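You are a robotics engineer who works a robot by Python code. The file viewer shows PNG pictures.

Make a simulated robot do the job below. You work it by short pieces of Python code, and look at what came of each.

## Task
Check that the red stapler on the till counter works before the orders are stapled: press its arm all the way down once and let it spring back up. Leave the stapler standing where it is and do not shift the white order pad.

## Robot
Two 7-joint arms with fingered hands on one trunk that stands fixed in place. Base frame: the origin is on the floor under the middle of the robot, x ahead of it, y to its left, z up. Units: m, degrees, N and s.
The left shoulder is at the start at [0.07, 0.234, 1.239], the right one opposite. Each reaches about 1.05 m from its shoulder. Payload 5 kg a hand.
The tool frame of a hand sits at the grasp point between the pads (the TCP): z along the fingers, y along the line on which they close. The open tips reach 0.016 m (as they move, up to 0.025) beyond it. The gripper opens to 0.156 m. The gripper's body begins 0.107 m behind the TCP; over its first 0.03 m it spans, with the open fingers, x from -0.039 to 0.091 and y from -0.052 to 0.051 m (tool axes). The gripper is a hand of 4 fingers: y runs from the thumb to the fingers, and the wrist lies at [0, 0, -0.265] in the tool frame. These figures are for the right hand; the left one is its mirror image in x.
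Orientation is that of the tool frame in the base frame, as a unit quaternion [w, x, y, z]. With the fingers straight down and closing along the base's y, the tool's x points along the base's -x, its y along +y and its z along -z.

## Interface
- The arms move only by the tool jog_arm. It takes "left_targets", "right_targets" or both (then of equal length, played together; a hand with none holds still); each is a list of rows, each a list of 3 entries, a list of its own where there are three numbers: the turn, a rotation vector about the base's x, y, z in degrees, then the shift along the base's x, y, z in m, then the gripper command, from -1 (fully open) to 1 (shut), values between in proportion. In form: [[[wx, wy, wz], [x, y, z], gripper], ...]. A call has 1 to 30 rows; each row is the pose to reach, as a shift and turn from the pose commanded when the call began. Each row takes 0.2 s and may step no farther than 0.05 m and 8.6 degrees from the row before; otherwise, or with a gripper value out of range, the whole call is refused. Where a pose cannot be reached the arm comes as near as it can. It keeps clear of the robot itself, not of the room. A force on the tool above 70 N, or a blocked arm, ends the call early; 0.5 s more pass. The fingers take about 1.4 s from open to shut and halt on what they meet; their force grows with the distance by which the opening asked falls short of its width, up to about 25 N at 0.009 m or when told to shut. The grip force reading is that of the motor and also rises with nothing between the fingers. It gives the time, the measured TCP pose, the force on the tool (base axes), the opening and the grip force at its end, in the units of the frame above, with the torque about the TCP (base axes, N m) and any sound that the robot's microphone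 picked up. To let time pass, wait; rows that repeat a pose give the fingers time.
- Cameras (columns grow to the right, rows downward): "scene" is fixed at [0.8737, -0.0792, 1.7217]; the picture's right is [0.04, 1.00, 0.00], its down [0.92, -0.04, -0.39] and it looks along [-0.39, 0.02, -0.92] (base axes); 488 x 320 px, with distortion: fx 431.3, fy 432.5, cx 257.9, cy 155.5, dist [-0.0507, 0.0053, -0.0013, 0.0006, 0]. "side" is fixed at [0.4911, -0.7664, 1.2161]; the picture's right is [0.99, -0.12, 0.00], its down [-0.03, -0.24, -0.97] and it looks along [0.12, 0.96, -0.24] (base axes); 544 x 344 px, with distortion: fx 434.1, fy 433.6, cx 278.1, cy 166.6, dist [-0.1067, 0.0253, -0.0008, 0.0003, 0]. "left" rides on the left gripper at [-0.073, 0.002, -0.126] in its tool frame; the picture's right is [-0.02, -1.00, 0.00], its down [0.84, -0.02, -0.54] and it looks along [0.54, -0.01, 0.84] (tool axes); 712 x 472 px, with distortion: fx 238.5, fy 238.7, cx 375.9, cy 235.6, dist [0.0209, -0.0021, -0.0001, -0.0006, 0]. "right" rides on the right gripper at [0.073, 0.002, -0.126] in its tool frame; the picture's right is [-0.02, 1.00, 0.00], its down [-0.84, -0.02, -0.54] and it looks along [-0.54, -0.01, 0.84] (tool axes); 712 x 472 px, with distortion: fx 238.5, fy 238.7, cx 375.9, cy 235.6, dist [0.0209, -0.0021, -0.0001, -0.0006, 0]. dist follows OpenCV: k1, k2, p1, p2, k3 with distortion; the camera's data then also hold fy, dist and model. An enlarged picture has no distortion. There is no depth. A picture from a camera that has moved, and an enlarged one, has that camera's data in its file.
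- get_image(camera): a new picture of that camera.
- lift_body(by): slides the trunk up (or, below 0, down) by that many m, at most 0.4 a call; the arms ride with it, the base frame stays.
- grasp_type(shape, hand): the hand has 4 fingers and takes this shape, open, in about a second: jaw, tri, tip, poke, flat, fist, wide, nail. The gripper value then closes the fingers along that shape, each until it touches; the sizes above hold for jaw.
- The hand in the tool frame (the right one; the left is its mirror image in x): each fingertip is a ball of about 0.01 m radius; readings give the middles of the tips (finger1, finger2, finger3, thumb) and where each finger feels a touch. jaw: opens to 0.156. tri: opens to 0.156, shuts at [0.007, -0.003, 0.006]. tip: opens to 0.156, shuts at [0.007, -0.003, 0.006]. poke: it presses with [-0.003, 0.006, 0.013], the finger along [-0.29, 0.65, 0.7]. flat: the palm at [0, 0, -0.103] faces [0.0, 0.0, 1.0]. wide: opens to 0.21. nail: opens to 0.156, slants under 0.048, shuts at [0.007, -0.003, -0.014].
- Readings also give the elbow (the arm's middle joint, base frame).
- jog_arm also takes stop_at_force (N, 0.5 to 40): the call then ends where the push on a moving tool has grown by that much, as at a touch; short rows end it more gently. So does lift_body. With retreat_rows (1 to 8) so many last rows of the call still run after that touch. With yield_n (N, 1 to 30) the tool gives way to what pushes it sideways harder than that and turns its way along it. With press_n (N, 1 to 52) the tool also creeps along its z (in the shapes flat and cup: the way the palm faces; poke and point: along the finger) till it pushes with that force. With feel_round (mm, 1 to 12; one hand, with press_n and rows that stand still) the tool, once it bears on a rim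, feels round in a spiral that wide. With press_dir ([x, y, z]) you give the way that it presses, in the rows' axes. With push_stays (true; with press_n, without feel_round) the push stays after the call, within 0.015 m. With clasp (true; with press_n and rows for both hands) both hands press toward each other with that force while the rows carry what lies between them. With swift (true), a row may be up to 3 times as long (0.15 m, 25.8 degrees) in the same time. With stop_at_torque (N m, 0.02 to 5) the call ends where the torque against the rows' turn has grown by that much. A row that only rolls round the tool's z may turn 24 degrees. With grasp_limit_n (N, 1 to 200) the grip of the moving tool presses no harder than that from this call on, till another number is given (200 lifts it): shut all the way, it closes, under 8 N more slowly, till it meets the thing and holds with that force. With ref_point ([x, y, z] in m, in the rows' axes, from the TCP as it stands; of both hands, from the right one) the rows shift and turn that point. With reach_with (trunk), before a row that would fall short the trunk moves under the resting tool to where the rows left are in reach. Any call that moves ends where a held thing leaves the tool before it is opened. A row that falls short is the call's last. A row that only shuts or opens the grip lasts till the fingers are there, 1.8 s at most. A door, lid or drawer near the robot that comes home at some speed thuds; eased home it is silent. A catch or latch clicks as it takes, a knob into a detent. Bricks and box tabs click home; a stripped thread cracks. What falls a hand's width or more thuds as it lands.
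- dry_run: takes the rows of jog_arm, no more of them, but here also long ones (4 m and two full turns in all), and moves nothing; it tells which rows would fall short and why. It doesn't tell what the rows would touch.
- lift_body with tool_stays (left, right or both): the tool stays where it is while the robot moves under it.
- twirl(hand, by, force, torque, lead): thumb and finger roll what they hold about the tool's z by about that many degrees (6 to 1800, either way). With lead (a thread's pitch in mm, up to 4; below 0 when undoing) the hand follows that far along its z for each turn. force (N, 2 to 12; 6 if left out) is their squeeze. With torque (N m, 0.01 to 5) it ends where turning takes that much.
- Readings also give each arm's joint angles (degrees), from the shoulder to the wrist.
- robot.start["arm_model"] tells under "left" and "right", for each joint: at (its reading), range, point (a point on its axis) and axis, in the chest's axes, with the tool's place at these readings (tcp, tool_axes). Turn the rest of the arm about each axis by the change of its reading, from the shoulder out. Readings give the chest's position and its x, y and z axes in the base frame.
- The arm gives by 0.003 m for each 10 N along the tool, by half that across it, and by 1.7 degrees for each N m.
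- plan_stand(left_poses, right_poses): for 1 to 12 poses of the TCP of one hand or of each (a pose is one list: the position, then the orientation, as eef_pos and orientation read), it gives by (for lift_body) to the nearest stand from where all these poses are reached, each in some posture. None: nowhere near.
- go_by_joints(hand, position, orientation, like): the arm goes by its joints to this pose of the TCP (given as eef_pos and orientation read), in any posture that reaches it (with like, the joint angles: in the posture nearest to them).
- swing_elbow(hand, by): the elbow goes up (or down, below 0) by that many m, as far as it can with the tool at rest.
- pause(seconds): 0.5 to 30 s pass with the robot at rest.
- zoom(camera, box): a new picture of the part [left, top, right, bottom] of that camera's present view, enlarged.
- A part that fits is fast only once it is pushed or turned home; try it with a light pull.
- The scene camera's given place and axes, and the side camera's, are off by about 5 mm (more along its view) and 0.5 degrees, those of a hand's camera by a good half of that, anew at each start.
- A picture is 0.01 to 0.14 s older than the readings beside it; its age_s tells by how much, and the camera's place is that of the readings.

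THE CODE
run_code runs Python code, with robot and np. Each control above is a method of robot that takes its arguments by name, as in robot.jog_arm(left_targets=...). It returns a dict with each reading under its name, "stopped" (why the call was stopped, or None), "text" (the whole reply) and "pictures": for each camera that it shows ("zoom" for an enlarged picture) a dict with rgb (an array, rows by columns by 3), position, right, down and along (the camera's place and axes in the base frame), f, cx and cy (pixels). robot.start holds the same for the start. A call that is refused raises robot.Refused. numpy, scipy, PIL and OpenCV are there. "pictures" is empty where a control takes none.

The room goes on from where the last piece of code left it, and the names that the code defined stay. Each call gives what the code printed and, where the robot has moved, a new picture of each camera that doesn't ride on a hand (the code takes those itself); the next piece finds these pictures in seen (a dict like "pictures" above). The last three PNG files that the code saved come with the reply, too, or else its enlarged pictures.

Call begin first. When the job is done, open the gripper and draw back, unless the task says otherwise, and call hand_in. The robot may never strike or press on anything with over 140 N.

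Request:
begin()

```text
The code runs in /workdir/runs/start0.
time: 0.0
left_eef_pos: [0.5852, 0.1871, 1.1612]
left_orientation: [0.0, -0.001, 1.0, 0.001]
left_wrist_force: [0.2, -0.1, 0.3]
left_torque: [-0.01, 0.0, 0.0]
left_width: 0.1558
left_finger_force: 0.0
left_shape: jaw
left_fingertips: [[-0.0225, 0.0877, 0.0068], [0.0215, 0.087, 0.0058], [0.0224, -0.0878, 0.0059], [-0.0217, -0.0879, 0.0063]]
left_joint angles: [88.5, 47.7, -63.8, 91.0, -90.6, 115.2, -47.0]
left_elbow: [0.3314, 0.4757, 1.2468]
right_eef_pos: [0.6306, -0.3158, 1.151]
right_orientation: [0.001, 0.0, 1.0, -0.001]
right_wrist_force: [-0.5, -0.3, 0.0]
right_torque: [0.0, -0.03, 0.03]
right_width: 0.156
right_finger_force: 0.0
right_shape: jaw
right_fingertips: [[0.0221, 0.0872, 0.0053], [-0.0221, 0.0874, 0.0063], [-0.022, -0.0872, 0.006], [0.0218, -0.0871, 0.0064]]
right_joint angles: [86.0, 55.3, -60.8, 81.6, -96.6, 115.2, 114.3]
right_elbow: [0.296, -0.506, 1.2391]
trunk travel left (down, up): [-0.625, 0.315]
chest position: [0.0002, -0.0003, 1.238]
chest axes: [[1.0, 0.0, -0.0002], [0.0, 1.0, 0.0], [0.0002, 0.0, 1.0]]
at 0 s; pictures: scene, side
```

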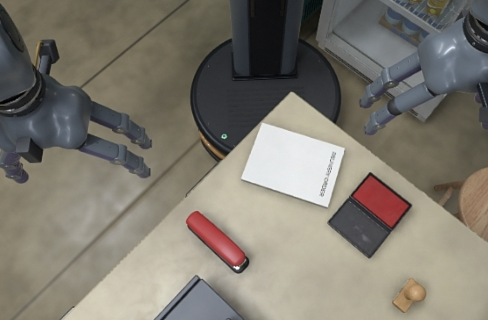

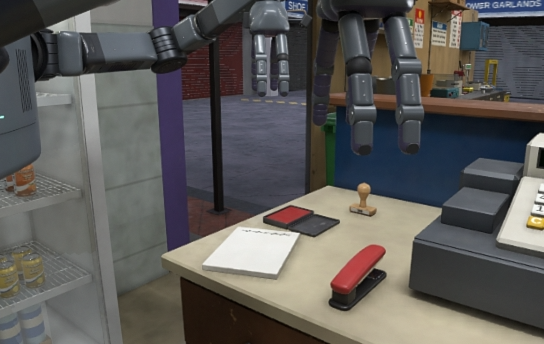

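```python
from PIL import Image
import cv2
print(robot.start.keys())
def save(p,name):
    Image.fromarray(np.asarray(p['rgb']).astype(np.uint8)).save(name)
z1=robot.zoom(camera='scene',box=[165,190,275,290])['pictures']['zoom']
z2=robot.zoom(camera='side',box=[305,230,415,320])['pictures']['zoom']
r=robot.get_image(camera='right')['pictures']['right']
save(z1,'z1.png');save(z2,'z2.png');save(r,'r.png')
for p in (z1,z2,r): print({k:v for k,v in p.items() if k!='rgb'},p['rgb'].shape)
print(robot.start['arm_model'])
```

```text
dict_keys(['stopped', 'text', 'time', 'left_eef_pos', 'left_orientation', 'left_wrist_force', 'left_torque', 'left_width', 'left_finger_force', 'left_shape', 'left_fingertips', 'left_joint angles', 'left_elbow', 'right_eef_pos', 'right_orientation', 'right_wrist_force', 'right_torque', 'right_width', 'right_finger_force', 'right_shape', 'right_fingertips', 'right_joint angles', 'right_elbow', 'trunk travel left (down, up)', 'chest position', 'chest axes', 'pictures', 'arm_model'])
{'position': array([ 0.8737, -0.0792,  1.7217]), 'right': array([0.0412, 0.9992, 0.    ]), 'down': array([ 0.9213, -0.038 , -0.387 ]), 'along': array([-0.3866,  0.0159, -0.9221]), 'f': 1373.3, 'cx': 365.8, 'cy': -109.8, 'age_s': 0.084} (321, 488, 3)
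{'position': array([ 0.4911, -0.7664,  1.2161]), 'right': array([ 0.9927, -0.1207,  0.    ]), 'down': array([-0.029 , -0.2385, -0.9707]), 'along': array([ 0.1172,  0.9636, -0.2402]), 'f': 1599.1, 'cx': -36.2, 'cy': -234.5, 'age_s': 0.081} (346, 544, 3)
{'position': array([ 0.5578, -0.3132,  1.2749]), 'right': array([ 2.480e-02,  9.997e-01, -1.000e-04]), 'down': array([ 0.8382, -0.0207,  0.5449]), 'along': array([ 0.5447, -0.0135, -0.8385]), 'f': 238.5, 'cx': 375.9, 'cy': 235.6, 'fy': 238.7, 'dist': array([ 0.0209, -0.0021, -0.0001, -0.0006,  0.    ]), 'model': 'radial', 'age_s': 0.03} (472, 712, 3)
{'left': {'at': [88.54, 47.67, -63.76, 91.03, -90.59, 115.16, -47.0], 'range': [[-66.0, 170.0], [-23.0, 147.0], [-147.0, 147.0], [2.0, 144.0], [-164.0, 164.0], [-115.0, 115.0], [-172.0, 172.0]], 'point': [[0.0698, 0.1571, 0.0001], [0.0698, 0.2337, 0.0001], [0.1407, 0.3116, -0.0017], [0.3285, 0.4736, 0.0081], [0.4405, 0.414, 0.0653], [0.5844, 0.1871, 0.1876], [0.5844, 0.187, 0.1326]], 'axis': [[0.0, -1.0, 0.0], [0.0253, 0.0, 0.9997], [-0.6732, -0.7393, 0.0171], [0.3041, -0.2978, -0.9049], [-0.6618, 0.6172, -0.4255], [0.6821, 0.7313, -0.0001], [-0.0002, 0.0003, 1.0]], 'slides': [False, False, False, False, False, False, False], 'tcp': [0.5844, 0.187, -0.0771], 'tool_axes': [[-1.0, 0.0001, -0.0002], [0.0001, 1.0, -0.0003], [0.0002, -0.0003, -1.0]]}, 'right': {'at': [85.96, 55.29, -60.83, 81.61, -96.56, 115.16, 114.26], 'range': [[-66.0, 170.0], [-23.0, 147.0], [-147.0, 147.0], [2.0, 144.0], [-164.0, 164.0], [-115.0, 115.0], [-172.0, 172.0]], 'point': [[0.0698, -0.1569, 0.0001], [0.0698, -0.2335, 0.0001], [0.1297, -0.3202, -0.0041], [0.294, -0.5061, 0.0003], [0.4204, -0.4849, 0.0545], [0.6297, -0.3161, 0.1767], [0.6297, -0.3161, 0.1217]], 'axis': [[0.0, -1.0, 0.0], [-0.0704, 0.0,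 -0.9975], [0.568, -0.8221, -0.04], [-0.3383, -0.2775, 0.8992], [0.8251, 0.372, 0.4252], [-0.4109, 0.9117, -0.0003], [0.0001, -0.0002, -1.0]], 'slides': [False, False, False, False, False, False, False], 'tcp': [0.6297, -0.3162, -0.088], 'tool_axes': [[-1.0, 0.0, -0.0001], [0.0, 1.0, -0.0002], [0.0001, -0.0002, -1.0]]}}
at 0 s; pictures: z1.png, z2.png, r.png
```

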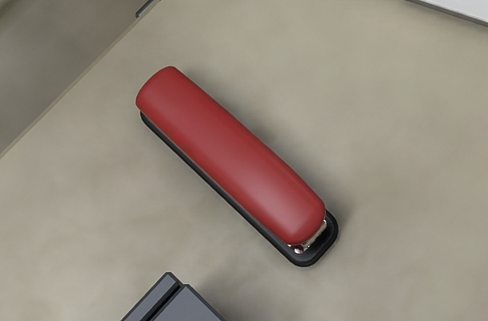

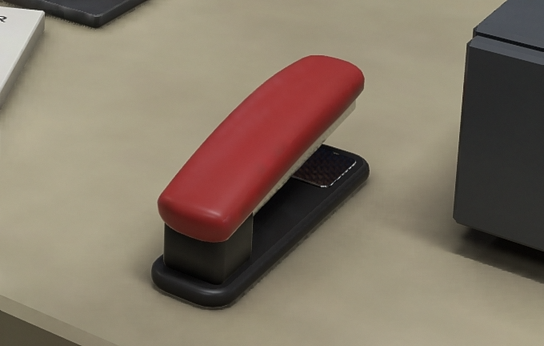

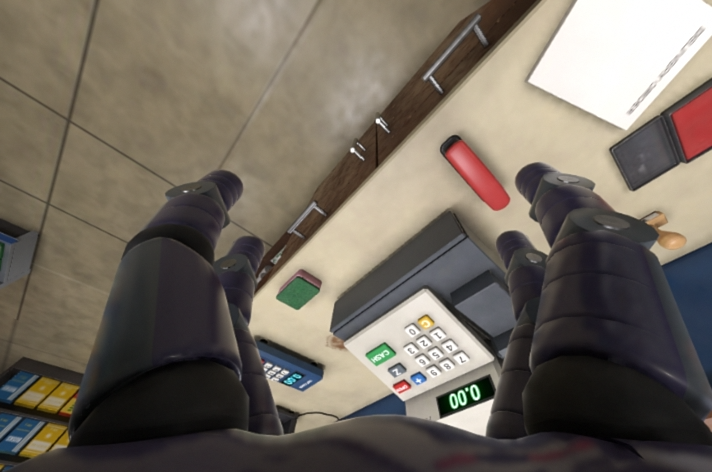

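```python
def ray(p,u,v):
    if 'dist' in p:
        K=np.array([[p['f'],0,p['cx']],[0,p.get('fy',p['f']),p['cy']],[0,0,1]])
        x,y=cv2.undistortPoints(np.array([[[u,v]]],float),K,np.array(p['dist']))[0,0]
    else:
        x,y=(u-p['cx'])/p['f'],(v-p['cy'])/p['f']
    d=p['along']+x*p['right']+y*p['down']
    return np.array(p['position']),d/np.linalg.norm(d)
def tri(*obs):
    A=np.zeros((3,3));b=np.zeros(3);R=[]
    for p,u,v in obs:
        o,d=ray(p,u,v);M=np.eye(3)-np.outer(d,d);A+=M;b+=M@o;R.append((o,M))
    X=np.linalg.solve(A,b)
    return X.round(4),[round(float(np.linalg.norm(M@(X-o))),4) for o,M in R]
def onz(p,u,v,z):
    o,d=ray(p,u,v);return (o+d*(z-o[2])/d[2]).round(4)
def proj(p,X):
    q=np.array(X)-p['position'];c=np.array([q@p['right'],q@p['down'],q@p['along']])
    if 'dist' in p:
        K=np.array([[p['f'],0,p['cx']],[0,p.get('fy',p['f']),p['cy']],[0,0,1]])
        return cv2.projectPoints(c[None],np.zeros(3),np.zeros(3),K,np.array(p['dist']))[0][0,0].round(1)
    return np.array([p['cx']+p['f']*c[0]/c[2],p['cy']+p['f']*c[1]/c[2]]).round(1)
S=robot.start['pictures']['scene'];D=robot.start['pictures']['side']
print('corner',tri((S,292,92),(D,162,256)))
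print('pad c',tri((S,241,178),(D,277,274),(r,528,80)))
print('pad c',tri((S,329,206),(D,300,233),(r,627,128)))
print('nose',tri((z1,308,228),(z2,338,62),(r,502,205)))
print('rear',tri((z1,155,86),(z2,190,208),(r,452,148)))
z3=robot.zoom(camera='right',box=[420,120,540,220])['pictures']['zoom'];save(z3,'z3.png')
print({k:v for k,v in z3.items() if k!='rgb'})
```

```text
corner (array([0.3561, 0.0214, 0.8499]), [0.0044, 0.0044])
pad c (array([ 0.5666, -0.1005,  0.8645]), [0.0028, 0.0046, 0.004])
pad c (array([0.6356, 0.0771, 0.8622]), [0.0034, 0.0052, 0.0021])
nose (array([ 0.7436, -0.1061,  0.9054]), [0.0016, 0.0023, 0.0034])
rear (array([ 0.6506, -0.1994,  0.8892]), [0.0015, 0.0012, 0.0024])
{'position': array([ 0.5578, -0.3132,  1.2749]), 'right': array([ 2.480e-02,  9.997e-01, -1.000e-04]), 'down': array([ 0.8382, -0.0207,  0.5449]), 'along': array([ 0.5447, -0.0135, -0.8385]), 'f': 1138.0, 'cx': -137.4, 'cy': 548.1, 'age_s': 0.03}
at 0 s; pictures: z3.png
```

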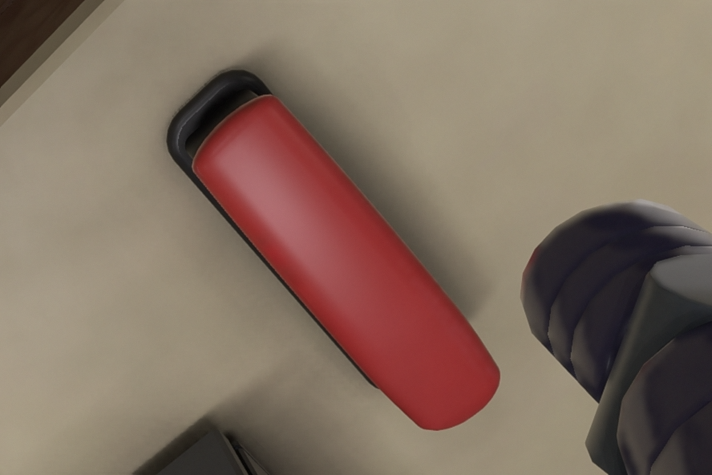

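```python
from scipy.spatial.transform import Rotation as Rot
print('till corner',tri((z1,168,272),(z2,473,30),(z3,208,416)))
def quat(R): 
    q=R.as_quat();return [q[3],q[0],q[1],q[2]]
def toR(q): return Rot.from_quat([q[1],q[2],q[3],q[0]])
R0=toR([0,0,1,0]);Rg=Rot.from_euler('z',45,degrees=True)*R0
print(robot.plan_stand(right_poses=[[0.73,-0.12,z]+quat(Rg) for z in (1.05,0.95,0.88)])['text'])
print(robot.dry_run(right_targets=[[[0,0,45],[0.09,0.19,-0.05],-1],[[0,0,45],[0.1,0.196,-0.2],-1],[[0,0,45],[0.1,0.196,-0.27],-1]])['text'])
o=robot.grasp_type(shape='fist',hand='right');print(o['text'])
zz=robot.zoom(camera='side',box=[270,0,480,170])['pictures']['zoom'];save(zz,'a.png')
zz=robot.zoom(camera='scene',box=[0,40,200,200])['pictures']['zoom'];save(zz,'b.png')
save(robot.get_image(camera='right')['pictures']['right'],'c.png')
```

```text
till corner (array([ 0.7582, -0.1913,  0.9383]), [0.0132, 0.0207, 0.0286])
by: 0.0
every row is in reach
right fingertips at the last pose, as now bent (base frame): [[0.653, -0.074, 0.875], [0.684, -0.043, 0.875], [0.807, -0.166, 0.875], [0.776, -0.197, 0.875]]
time: 1.6
left_eef_pos: [0.5853, 0.187, 1.1612]
left_orientation: [0.0, -0.001, 1.0, 0.001]
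left_wrist_force: [0.0, -0.4, -0.6]
left_torque: [0.0, -0.02, 0.03]
left_width: 0.1558
left_finger_force: 0.1
left_shape: jaw
left_fingertips: [[-0.0225, 0.0877, 0.0068], [0.0215, 0.087, 0.0058], [0.0224, -0.0878, 0.0059], [-0.0217, -0.0879, 0.0063]]
left_joint angles: [88.5, 47.7, -63.8, 91.0, -90.6, 115.2, -47.0]
left_elbow: [0.3314, 0.4757, 1.2468]
right_eef_pos: [0.6306, -0.3158, 1.151]
right_orientation: [0.001, 0.0, 1.0, -0.001]
right_wrist_force: [0.2, -0.1, 0.0]
right_torque: [-0.01, -0.01, 0.01]
right_width: 0.0002
right_finger_force: 0.0
right_shape: fist
right_fingertips: [[0.0227, 0.0029, 0.0121], [-0.0225, 0.0077, 0.0103], [-0.0221, -0.0035, 0.0082], [0.0223, -0.0047, 0.0028]]
right_joint angles: [86.0, 55.3, -60.8, 81.6, -96.6, 115.2, 114.2]
right_elbow: [0.296, -0.506, 1.2391]
trunk travel left (down, up): [-0.625, 0.315]
chest position: [0.0002, -0.0003, 1.238]
chest axes: [[1.0, 0.0, -0.0002], [0.0, 1.0, 0.0001], [0.0002, -0.0001, 1.0]]
at 2 s; pictures: scene, side, a.png, b.png, c.png
```

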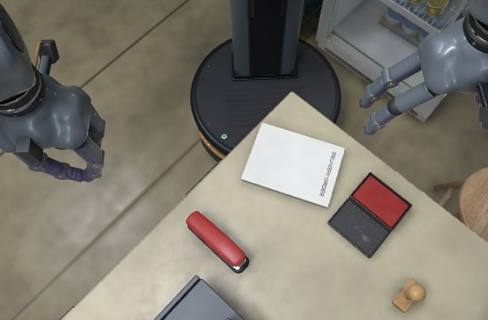

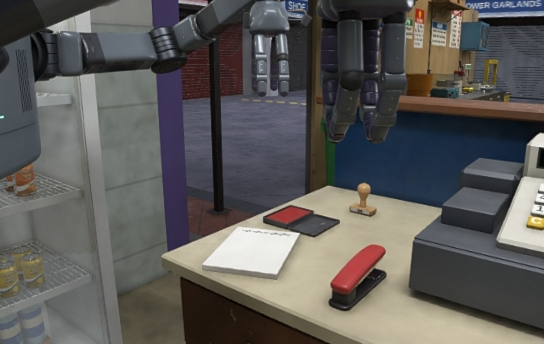

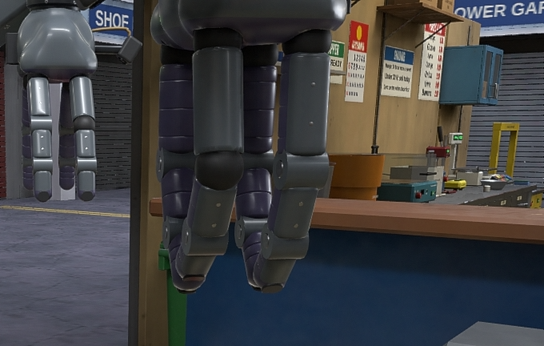

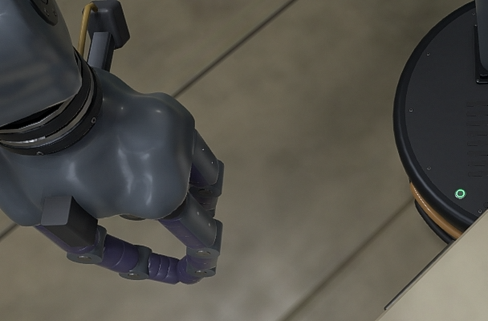

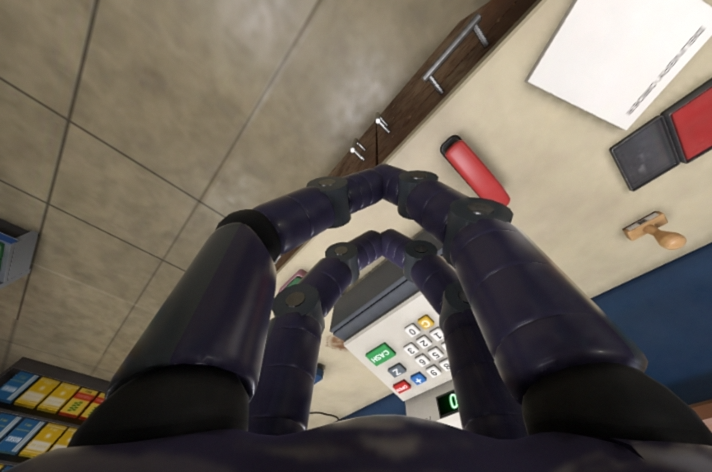

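```python
o=robot.grasp_type(shape='jaw',hand='right')
def state(o):
    print('t',o['time'],'stop',o['stopped'],'pos',o['right_eef_pos'],'q',o['right_orientation'],'F',o['right_wrist_force'],'T',o['right_torque'],'w',o['right_width'],o['right_finger_force'])
    print('  tips',o['right_fingertips'],'J',o['right_joint angles'])
    known=('time','left_','right_eef','right_ori','right_wrist','right_torque','right_width','right_finger_force','right_shape','right_fingertips','right_joint','right_elbow','trunk','chest')
    for l in o['text'].split('\n'):
        if not l.startswith(known): print('  >>',l)
def move(rot,d,g,n,**k):
    rows=[[list(np.array(rot,float)*(i+1)/n),list(np.array(d,float)*(i+1)/n),g] for i in range(n)]
    o=robot.jog_arm(right_targets=rows,**k);state(o);return o
o=move([0,0,45],[0.69-0.6306,-0.155+0.3158,-0.05],-1,12)
r2=robot.get_image(camera='right')['pictures']['right'];save(r2,'a.png')
print(proj(r2,[0.7436,-0.1061,0.9054]),proj(r2,[0.6506,-0.1994,0.8892]))
```

```text
t 5.7 stop None pos [0.6878, -0.156, 1.1009] q [0.0, -0.382, 0.924, 0.001] F [-0.1, -0.5, 0.1] T [-0.02, 0.01, 0.01] w 0.1548 0.1
  tips [[0.0217, 0.088, 0.0057], [-0.0225, 0.0872, 0.0062], [-0.0225, -0.0873, 0.0067], [0.0218, -0.088, 0.0057]] J [91.8, 36.2, -75.7, 70.9, -93.6, 105.0, 79.5]
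  >> right joints allow a turn about the tool's z of: [90.0, -250.0]
[374.  199.4] [370.6  92.5]
at 6 s; pictures: scene, side, a.png
```

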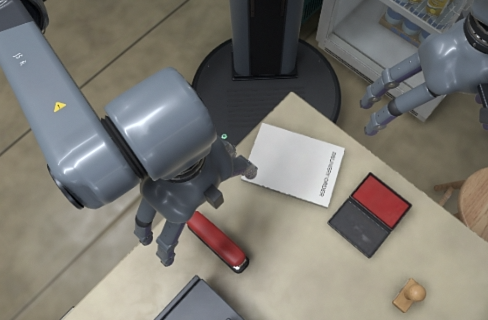

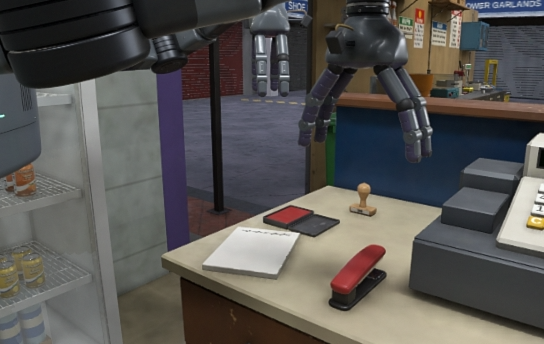

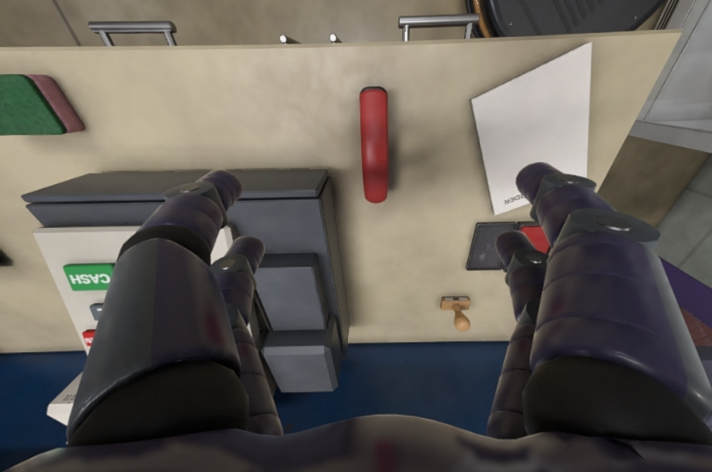

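```python
za=robot.zoom(camera='right',box=[280,80,470,206])['pictures']['zoom'];save(za,'a.png')
o=move([0,0,0],[0,0,-0.08],-0.5,5)
r3=robot.get_image(camera='right')['pictures']['right'];save(r3,'b.png')
zb=robot.zoom(camera='right',box=[240,80,520,266])['pictures']['zoom'];save(zb,'c.png')
def redmask(p):
    a=np.asarray(p['rgb']).astype(int)
    m=((a[...,0]-a[...,1]>40)&(a[...,0]>1.45*a[...,1])).astype(np.uint8)
    n,l,st,c=cv2.connectedComponentsWithStats(m);k=1+np.argmax(st[1:,4]);return l==k
for p in (za,zb):
    m=redmask(p);ys=np.where(m.any(1))[0];print(ys[0],ys[-1])
    for f in (0.02,0.1,0.3,0.5,0.7,0.85,0.95,0.99):
        y=int(ys[0]+f*(ys[-1]-ys[0]));xs=np.where(m[y])[0]
        z=0.885+0.02*min(1,f/0.7)
        a,b=onz(p,xs[0],y,z),onz(p,xs[-1],y,z);c=(a+b)/2
        print(f,c.round(4),'w',np.linalg.norm(a-b).round(4),'s,t',round((c[0]+c[1])/2**.5,4),round((c[1]-c[0])/2**.5,4))
```

```text
t 7.1 stop None pos [0.6887, -0.1549, 1.0197] q [0.0, -0.382, 0.924, 0.001] F [0.3, 0.1, -0.3] T [-0.01, -0.03, -0.01] w 0.1133 0.1
  tips [[0.0222, 0.0625, 0.0067], [-0.0225, 0.0621, 0.0071], [-0.0215, -0.0615, 0.007], [0.023, -0.0663, 0.0065]] J [85.7, 38.0, -77.6, 73.8, -95.9, 98.3, 80.1]
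  >> right joints allow a turn about the tool's z of: [90.0, -250.0]
37 460
0.02 [ 0.6475 -0.1974  0.8856] w 0.025 s,t 0.3183 -0.5974
0.1 [ 0.6548 -0.1912  0.8879] w 0.0328 s,t 0.3278 -0.5982
0.3 [ 0.672  -0.1738  0.8936] w 0.0342 s,t 0.3522 -0.598
0.5 [ 0.6906 -0.1552  0.8993] w 0.0345 s,t 0.3786 -0.5981
0.7 [ 0.7106 -0.1356  0.905 ] w 0.0338 s,t 0.4067 -0.5984
0.85 [ 0.7273 -0.1185  0.905 ] w 0.0334 s,t 0.4305 -0.5981
0.95 [ 0.7395 -0.1066  0.905 ] w 0.0308 s,t 0.4475 -0.5983
0.99 [ 0.7448 -0.1018  0.905 ] w 0.0183 s,t 0.4546 -0.5987
34 389
0.02 [ 0.6477 -0.1992  0.8856] w 0.0253 s,t 0.3171 -0.5989
0.1 [ 0.6544 -0.1934  0.8879] w 0.033 s,t 0.3259 -0.5995
0.3 [ 0.6712 -0.1768  0.8936] w 0.0337 s,t 0.3496 -0.5997
0.5 [ 0.6892 -0.1588  0.8993] w 0.0343 s,t 0.3751 -0.5996
0.7 [ 0.7088 -0.1391  0.905 ] w 0.0333 s,t 0.4029 -0.5996
0.85 [ 0.7264 -0.1216  0.905 ] w 0.0338 s,t 0.4276 -0.5996
0.95 [ 0.7393 -0.1086  0.905 ] w 0.0304 s,t 0.446 -0.5996
0.99 [ 0.745  -0.1036  0.905 ] w 0.0185 s,t 0.4535 -0.6
at 7 s; pictures: scene, side, a.png, b.png, c.png
```

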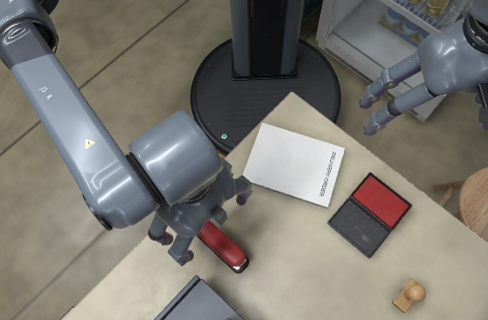

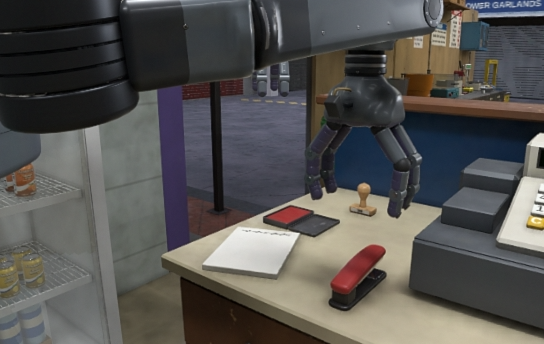

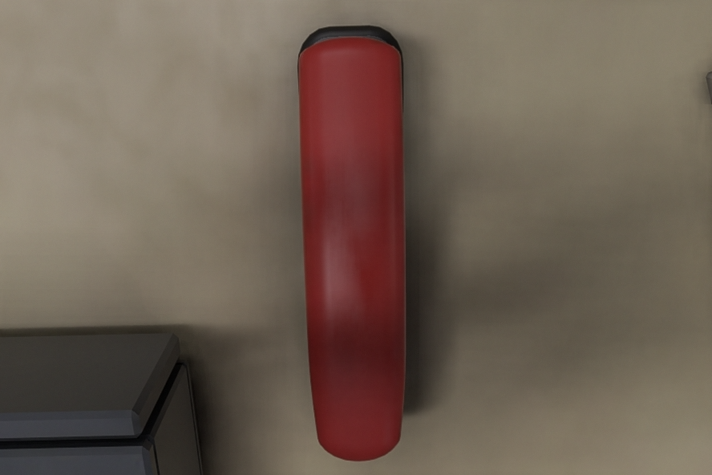

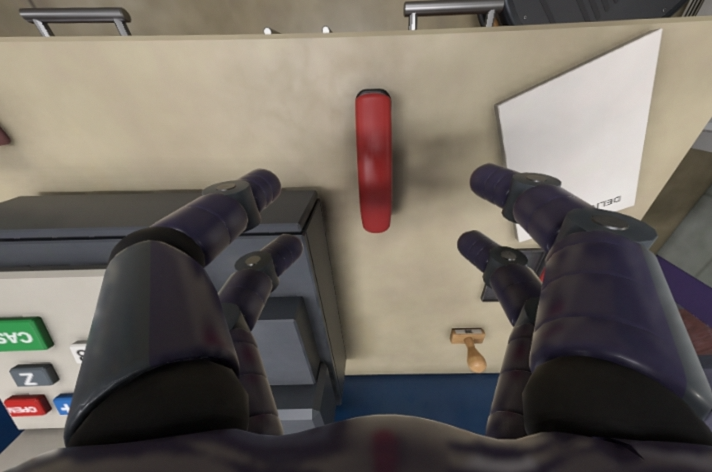

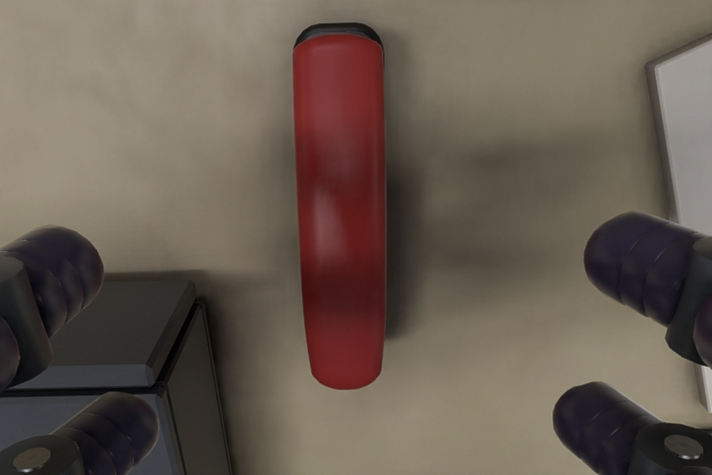

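```python
def st(X): return np.array([(X[0]+X[1])/2**.5,(X[1]-X[0])/2**.5,X[2]]).round(4)
def xyz(s,t,z): return np.array([(s-t)/2**.5,(s+t)/2**.5,z])
for name,obs in dict(tilltop=[(za,142,438),(zb,163,388),(z2,473,33)],tillbot=[(za,178,336),(zb,194,282),(z2,455,218)],
   step=[(r2,316,254),(r3,302,297),(D,441,205)]).items():
    X,e=tri(*obs);print(name,X,st(X),e)
X,e=tri((za,360,460),(zb,346,389),(z3,472,410));print('nose',st(X),e)
o=robot.jog_arm(right_targets=[[[0,0,0],[0,0,0],1]]*3);state(o)
cur=np.array(o['right_eef_pos']);print(st(cur))
save(robot.get_image(camera='right')['pictures']['right'],'a.png')
save(robot.zoom(camera='side',box=[270,100,490,320])['pictures']['zoom'],'b.png')
```

```text
tilltop [ 0.7775 -0.1713  0.9448] [ 0.4286 -0.6709  0.9448] [0.0006, 0.0012, 0.0017]
tillbot [ 0.772  -0.1793  0.8638] [ 0.4191 -0.6727  0.8638] [0.0017, 0.001, 0.0019]
step [ 0.8313 -0.1318  0.9771] [ 0.4946 -0.681   0.9771] [0.0036, 0.0084, 0.0112]
nose [ 0.4553 -0.5979  0.9066] [0.0006, 0.0018, 0.0016]
t 12.1 stop None pos [0.6887, -0.1549, 1.0202] q [0.0, -0.382, 0.924, 0.001] F [0.1, -0.6, -0.1] T [-0.01, 0.01, -0.01] w 0.0 24.9
  tips [[0.0214, 0.0048, 0.0059], [-0.022, 0.006, 0.0064], [-0.0227, -0.007, 0.0067], [0.0216, -0.0069, 0.0064]] J [85.7, 38.0, -77.6, 73.8, -95.9, 98.3, 80.1]
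  >> right_mean force: [0.0, 0.02, 0.02]
  >> right joints allow a turn about the tool's z of: [90.0, -250.0]
[ 0.3775 -0.5965  1.0202]
at 12 s; pictures: scene, side, a.png, b.png
```

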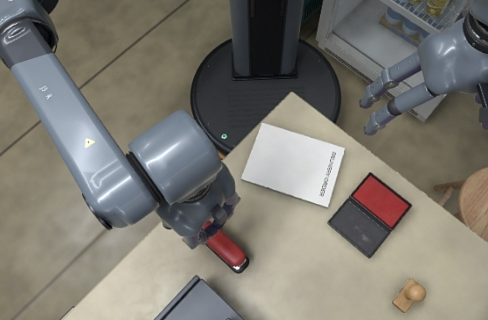

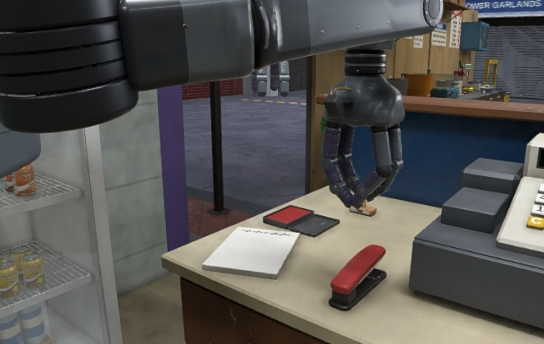

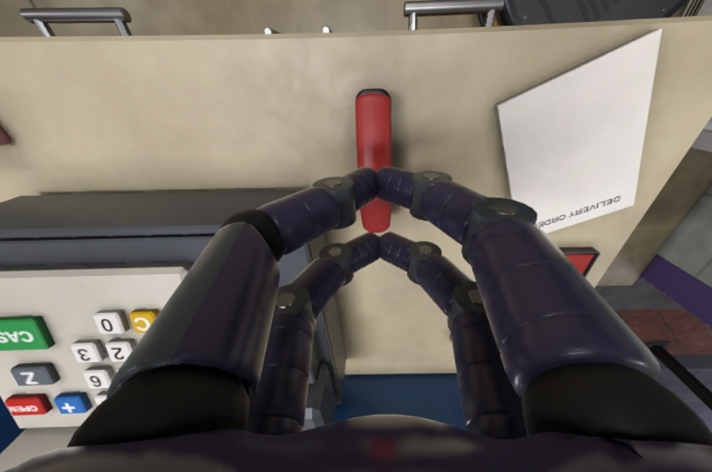

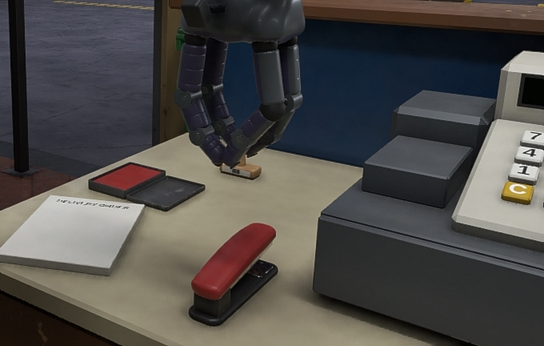

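```python
tg=xyz(0.454,-0.5988,0.985)
o=move([0,0,0],tg-cur,1,5);cur=np.array(o['right_eef_pos'])
tg=xyz(0.454,-0.5988,0.945)
o=move([0,0,0],tg-cur,1,4,stop_at_force=4);cur=np.array(o['right_eef_pos']);print(st(cur))
zc=robot.zoom(camera='right',box=[240,60,520,246])['pictures']['zoom'];save(zc,'a.png')
zs0=robot.zoom(camera='side',box=[305,205,445,320])['pictures']['zoom'];save(zs0,'b.png')
save(robot.zoom(camera='scene',box=[165,190,295,310])['pictures']['zoom'],'c.png')
```

```text
t 13.6 stop None pos [0.7447, -0.1022, 0.9856] q [-0.001, -0.382, 0.924, 0.001] F [0.3, 0.4, 0.7] T [0.0, 0.01, -0.01] w 0.0 24.3
  tips [[0.0214, 0.0048, 0.0059], [-0.022, 0.006, 0.0064], [-0.0227, -0.007, 0.0067], [0.0216, -0.0069, 0.0064]] J [85.2, 24.7, -79.2, 56.6, -98.4, 94.9, 76.2]
  >> right joints allow a turn about the tool's z of: [90.0, -240.0]
t 15.8 stop None pos [0.7455, -0.1047, 0.9447] q [0.0, -0.382, 0.924, 0.001] F [-0.8, -0.1, -0.3] T [0.01, -0.01, 0.06] w 0.0 25.2
  tips [[0.0214, 0.0048, 0.0059], [-0.022, 0.006, 0.0064], [-0.0227, -0.007, 0.0067], [0.0216, -0.0069, 0.0064]] J [82.4, 24.8, -80.1, 56.4, -99.3, 91.6, 76.0]
  >> right joints allow a turn about the tool's z of: [90.0, -240.0]
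[ 0.4531 -0.6012  0.9447]
at 16 s; pictures: scene, side, a.png, b.png, c.png
```

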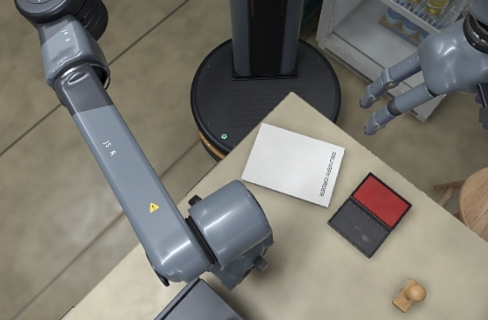

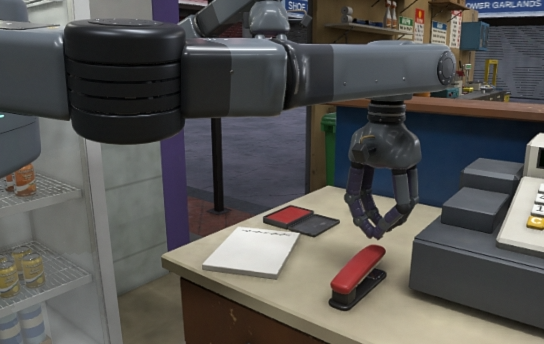

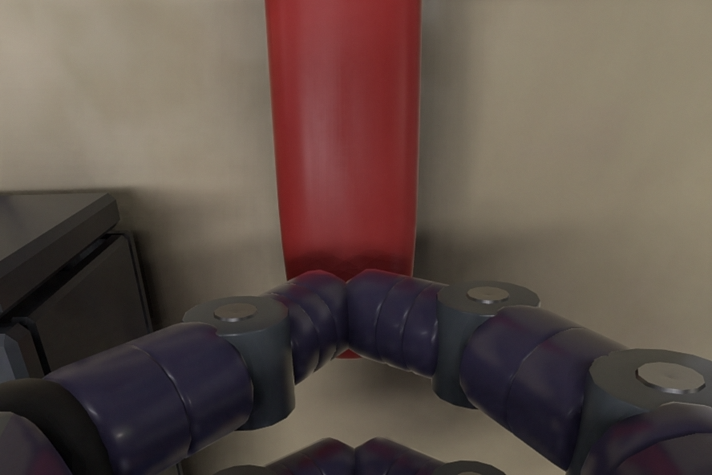

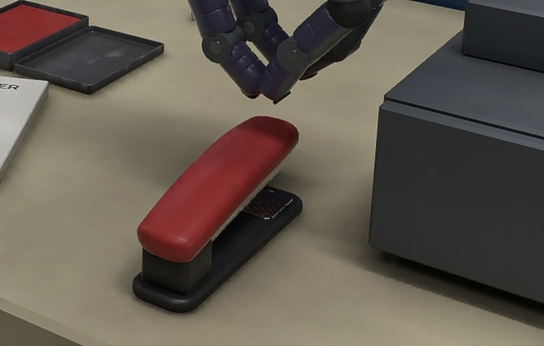

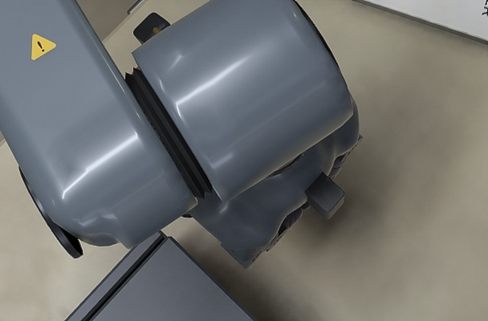

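```python
m=redmask(zc)
for y in (20,120,220):
    xs=np.where(m[y])[0];print(st((onz(zc,xs[0],y,0.904)+onz(zc,xs[-1],y,0.904))/2))
o=move([0,0,0],[-0.0007,0.0007,-0.024],1,12,stop_at_force=2.5);cur=np.array(o['right_eef_pos']);print(st(cur))
def look():
    a=robot.zoom(camera='right',box=[240,60,520,246])['pictures']['zoom'];save(a,'a.png')
    b=robot.zoom(camera='side',box=[305,205,445,320])['pictures']['zoom'];save(b,'b.png')
    return a,b
_=look()
```

```text
[ 0.3746 -0.5984  0.904 ]
[ 0.3942 -0.5984  0.904 ]
[ 0.4173 -0.5985  0.904 ]
t 18.5 stop None pos [0.744, -0.1021, 0.922] q [0.0, -0.382, 0.924, 0.001] F [1.0, 1.9, 1.9] T [-0.03, 0.0, -0.02] w 0.0 25.1
  tips [[0.0214, 0.0048, 0.0059], [-0.022, 0.006, 0.0064], [-0.0227, -0.007, 0.0067], [0.0216, -0.0069, 0.0064]] J [80.9, 24.4, -80.6, 55.9, -99.8, 89.8, 75.9]
  >> right joints allow a turn about the tool's z of: [90.0, -240.0]
[ 0.4539 -0.5983  0.922 ]
at 19 s; pictures: scene, side, a.png, b.png
```

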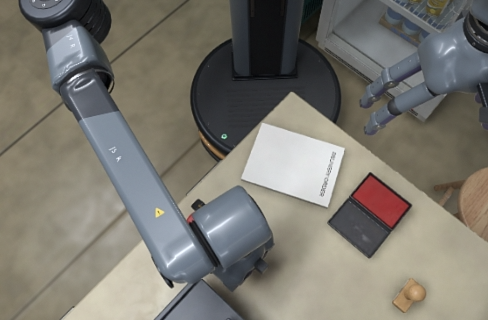

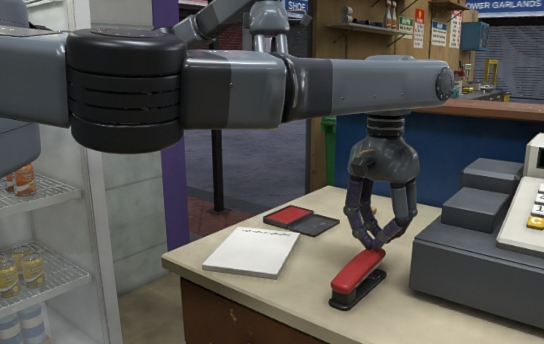

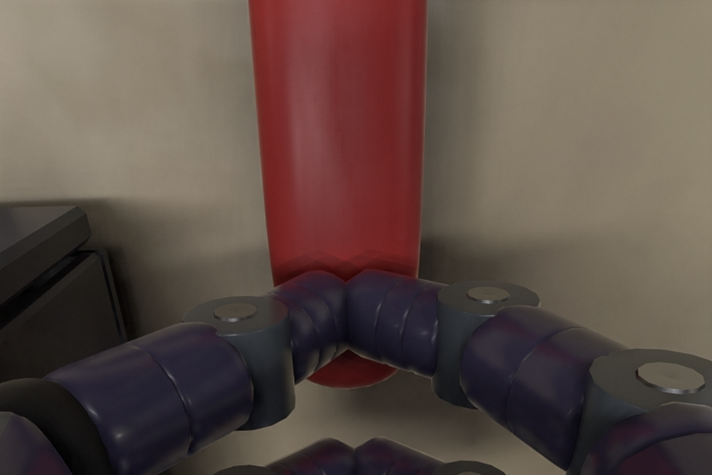

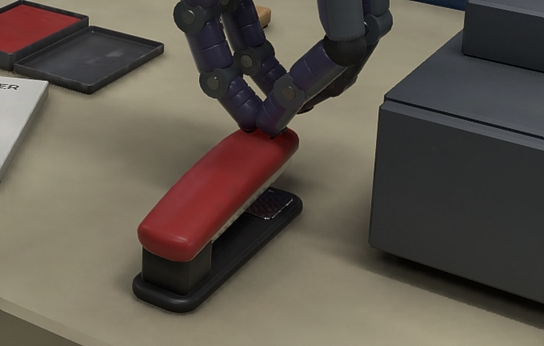

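```python
for i in range(3):
    o=robot.jog_arm(right_targets=[[[0,0,0],[0,0,-0.002],1],[[0,0,0],[0,0,-0.004],1],[[0,0,0],[0,0,-0.004],1],[[0,0,0],[0,0,-0.004],1]],stop_at_force=20);state(o)
    if o['stopped'] or o['right_wrist_force'][2]>20: break
_=look()
```

```text
t 19.5 stop None pos [0.7443, -0.1012, 0.9181] q [0.0, -0.382, 0.924, 0.0] F [1.3, 1.4, 3.2] T [-0.06, 0.07, 0.0] w 0.0 25.4
  tips [[0.0214, 0.0048, 0.0059], [-0.022, 0.006, 0.0064], [-0.0227, -0.007, 0.0067], [0.0216, -0.0069, 0.0064]] J [80.6, 24.4, -80.7, 55.8, -99.9, 89.6, 75.9]
  >> right_mean force: [0.95, 1.67, 3.03]
  >> right joints allow a turn about the tool's z of: [90.0, -240.0]
t 20.5 stop None pos [0.7437, -0.1011, 0.9142] q [0.0, -0.382, 0.924, 0.0] F [0.5, 0.9, 4.5] T [-0.05, 0.06, -0.01] w 0.0 25.3
  tips [[0.0214, 0.0048, 0.0059], [-0.022, 0.006, 0.0064], [-0.0227, -0.007, 0.0067], [0.0216, -0.0069, 0.0064]] J [80.3, 24.3, -80.8, 55.6, -100.0, 89.3, 75.8]
  >> right_mean force: [1.86, 1.38, 4.08]
  >> right joints allow a turn about the tool's z of: [90.0, -240.0]
t 21.5 stop None pos [0.7459, -0.1013, 0.9121] q [0.0, -0.382, 0.924, 0.0] F [0.5, 1.2, 5.1] T [-0.07, 0.04, 0.04] w 0.0 25.1
  tips [[0.0214, 0.0048, 0.0059], [-0.022, 0.006, 0.0064], [-0.0227, -0.007, 0.0067], [0.0216, -0.0069, 0.0064]] J [80.2, 24.1, -80.9, 55.4, -100.1, 89.1, 75.8]
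  >> right_mean force: [1.48, 0.08, 4.29]
  >> right joints allow a turn about the tool's z of: [90.0, -240.0]
at 22 s; pictures: scene, side, a.png, b.png
```

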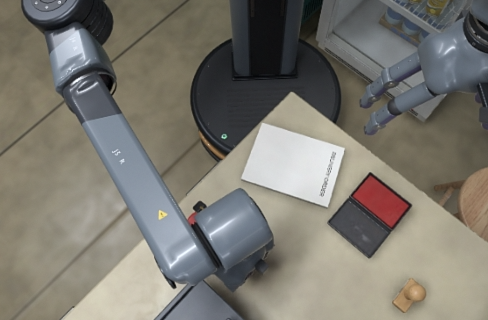

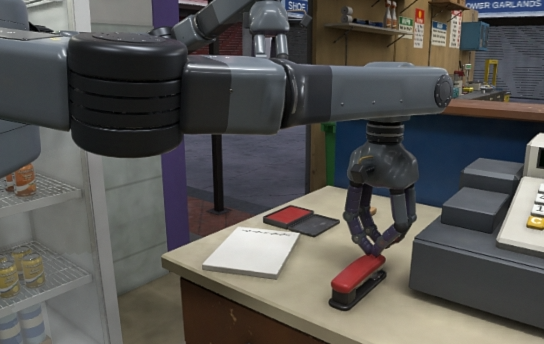

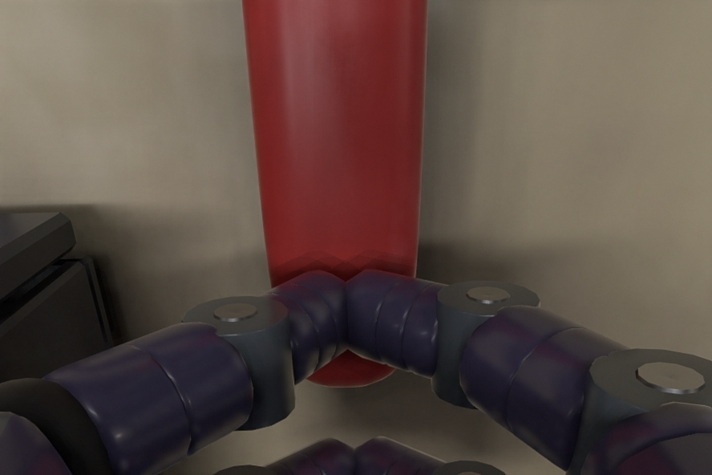

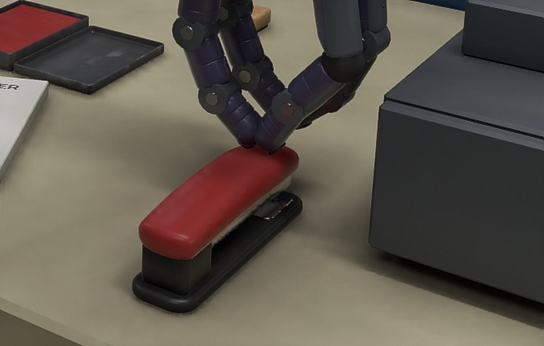

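```python
def step(dz,lim=20,dxy=(0,0)):
    e=[dxy[0],dxy[1],-dz];h=[x/2 for x in e]
    o=robot.jog_arm(right_targets=[[[0,0,0],h,1],[[0,0,0],e,1],[[0,0,0],e,1],[[0,0,0],e,1]],stop_at_force=lim);state(o);return o
for i in range(4):
    o=step(0.004)
    if o['stopped'] or o['right_wrist_force'][2]>14: break
_=look()
```

```text
t 22.5 stop None pos [0.7447, -0.1005, 0.9101] q [-0.001, -0.383, 0.924, -0.001] F [2.0, 1.4, 9.9] T [-0.19, 0.14, 0.02] w 0.0 23.9
  tips [[0.0214, 0.0048, 0.0059], [-0.022, 0.006, 0.0064], [-0.0227, -0.007, 0.0067], [0.0216, -0.0069, 0.0064]] J [80.1, 24.0, -81.0, 55.3, -100.2, 89.0, 75.7]
  >> right_mean force: [1.35, 0.84, 9.42]
  >> right joints allow a turn about the tool's z of: [90.0, -240.0]
  >> heard: thud
t 23.6 stop None pos [0.7447, -0.1005, 0.91] q [-0.002, -0.383, 0.924, -0.001] F [0.6, 1.5, 14.5] T [-0.29, 0.22, 0.01] w 0.0 25.9
  tips [[0.0214, 0.0048, 0.0059], [-0.022, 0.006, 0.0064], [-0.0227, -0.007, 0.0067], [0.0216, -0.0069, 0.0064]] J [80.1, 23.8, -81.0, 55.0, -100.3, 89.1, 75.6]
  >> right_mean force: [1.45, 1.28, 14.4]
  >> right joints allow a turn about the tool's z of: [90.0, -240.0]
at 24 s; pictures: scene, side, a.png, b.png
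```

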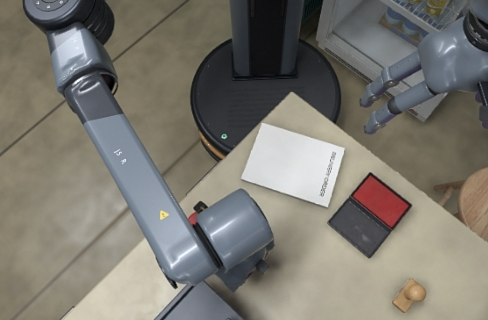

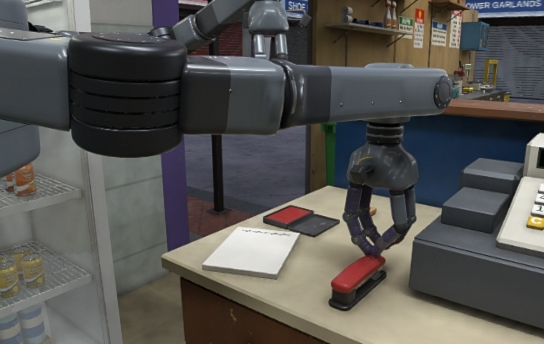

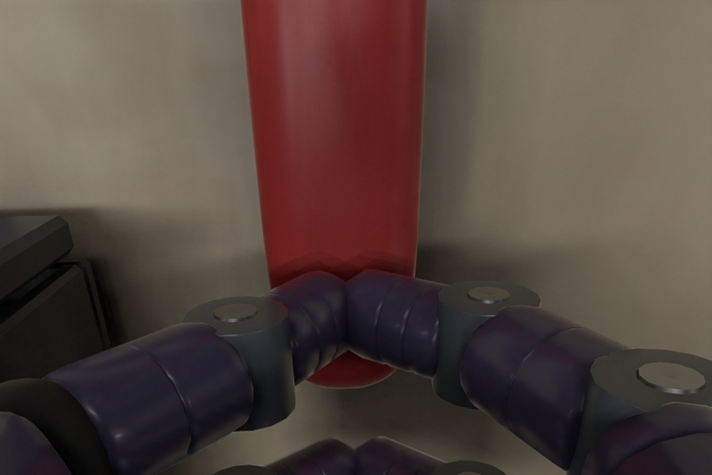

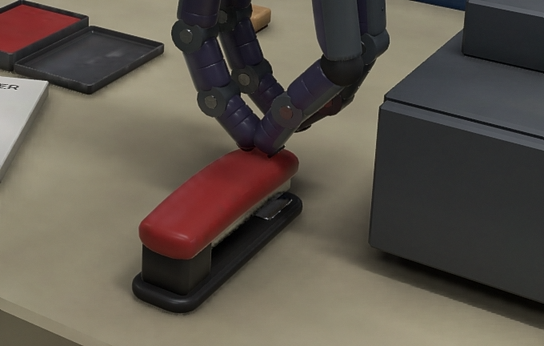

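```python
zd=robot.zoom(camera='side',box=[325,245,400,315])['pictures']['zoom'];save(zd,'a.png')
ze=robot.zoom(camera='side',box=[355,250,395,290])['pictures']['zoom'];save(ze,'b.png')
l=robot.get_image(camera='left')['pictures']['left'];print(proj(l,xyz(0.44,-0.598,0.875)))
u,v=proj(l,xyz(0.43,-0.598,0.88))
save(robot.zoom(camera='left',box=[int(u-45),int(v-35),int(u+45),int(v+35)])['pictures']['zoom'],'c.png')
```

```text
[615.9  11.4]
Traceback (most recent call last):
  File "code11", line 5, in <module>
    save(robot.zoom(camera='left',box=[int(u-45),int(v-35),int(u+45),int(v+35)])['pictures']['zoom'],'c.png')
         ~~~~~~~~~~^^^^^^^^^^^^^^^^^^^^^^^^^^^^^^^^^^^^^^^^^^^^^^^^^^^^^^^^^^^^^
Refused: -16 is not a number from 0 to 472
at 24 s; pictures: a.png, b.png
```

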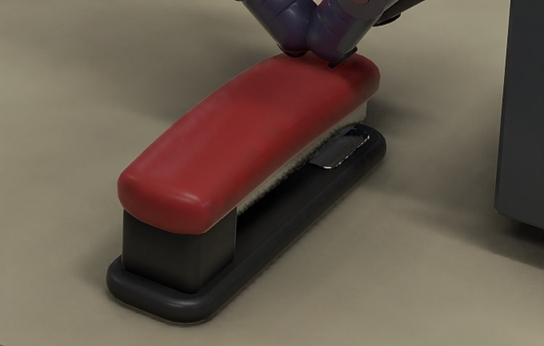

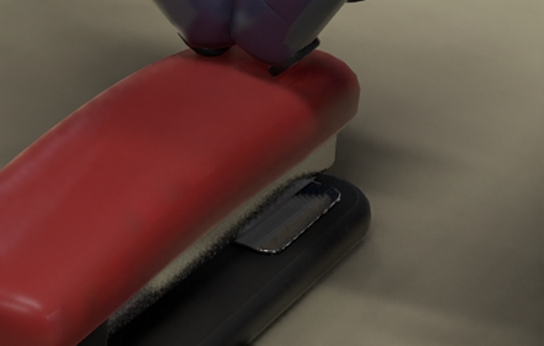

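```python
for i in range(4):
    o=step(0.004)
    if o['stopped'] or o['right_wrist_force'][2]>30 or 'heard' in o['text']: break
_=look()
save(robot.zoom(camera='side',box=[355,250,395,290])['pictures']['zoom'],'c.png')
```

```text
t 24.6 stop None pos [0.7447, -0.1004, 0.9098] q [-0.003, -0.382, 0.924, -0.002] F [1.4, 2.0, 21.3] T [-0.45, 0.37, 0.01] w 0.0 25.0
  tips [[0.0221, 0.0049, 0.0051], [-0.022, 0.006, 0.0064], [-0.0227, -0.007, 0.0067], [0.0221, -0.0068, 0.0053]] J [80.1, 23.6, -81.1, 54.6, -100.3, 89.1, 75.5]
  >> right_mean force: [1.37, 1.59, 21.35]
  >> right joints allow a turn about the tool's z of: [90.0, -240.0]
t 25.6 stop None pos [0.7453, -0.1004, 0.9094] q [-0.005, -0.382, 0.924, -0.003] F [2.9, 1.1, 28.1] T [-0.58, 0.44, 0.0] w 0.0 25.1
  tips [[0.0221, 0.0049, 0.0051], [-0.022, 0.006, 0.0064], [-0.0227, -0.007, 0.0067], [0.0221, -0.0068, 0.0053]] J [80.1, 23.4, -81.2, 54.3, -100.4, 89.2, 75.4]
  >> right_mean force: [1.64, 1.77, 27.57]
  >> right joints allow a turn about the tool's z of: [90.0, -240.0]
t 26.6 stop None pos [0.7453, -0.1003, 0.9091] q [-0.004, -0.382, 0.924, -0.005] F [2.0, 0.4, 32.9] T [-0.75, 0.58, 0.07] w 0.0 25.1
  tips [[0.0221, 0.0049, 0.0051], [-0.022, 0.006, 0.0064], [-0.0227, -0.007, 0.0067], [0.0221, -0.0068, 0.0053]] J [80.2, 23.1, -81.3, 53.9, -100.5, 89.3, 75.3]
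  >> right_mean force: [1.83, -0.05, 33.94]
  >> right joints allow a turn about the tool's z of: [90.0, -240.0]
at 27 s; pictures: scene, side, a.png, b.png, c.png
```

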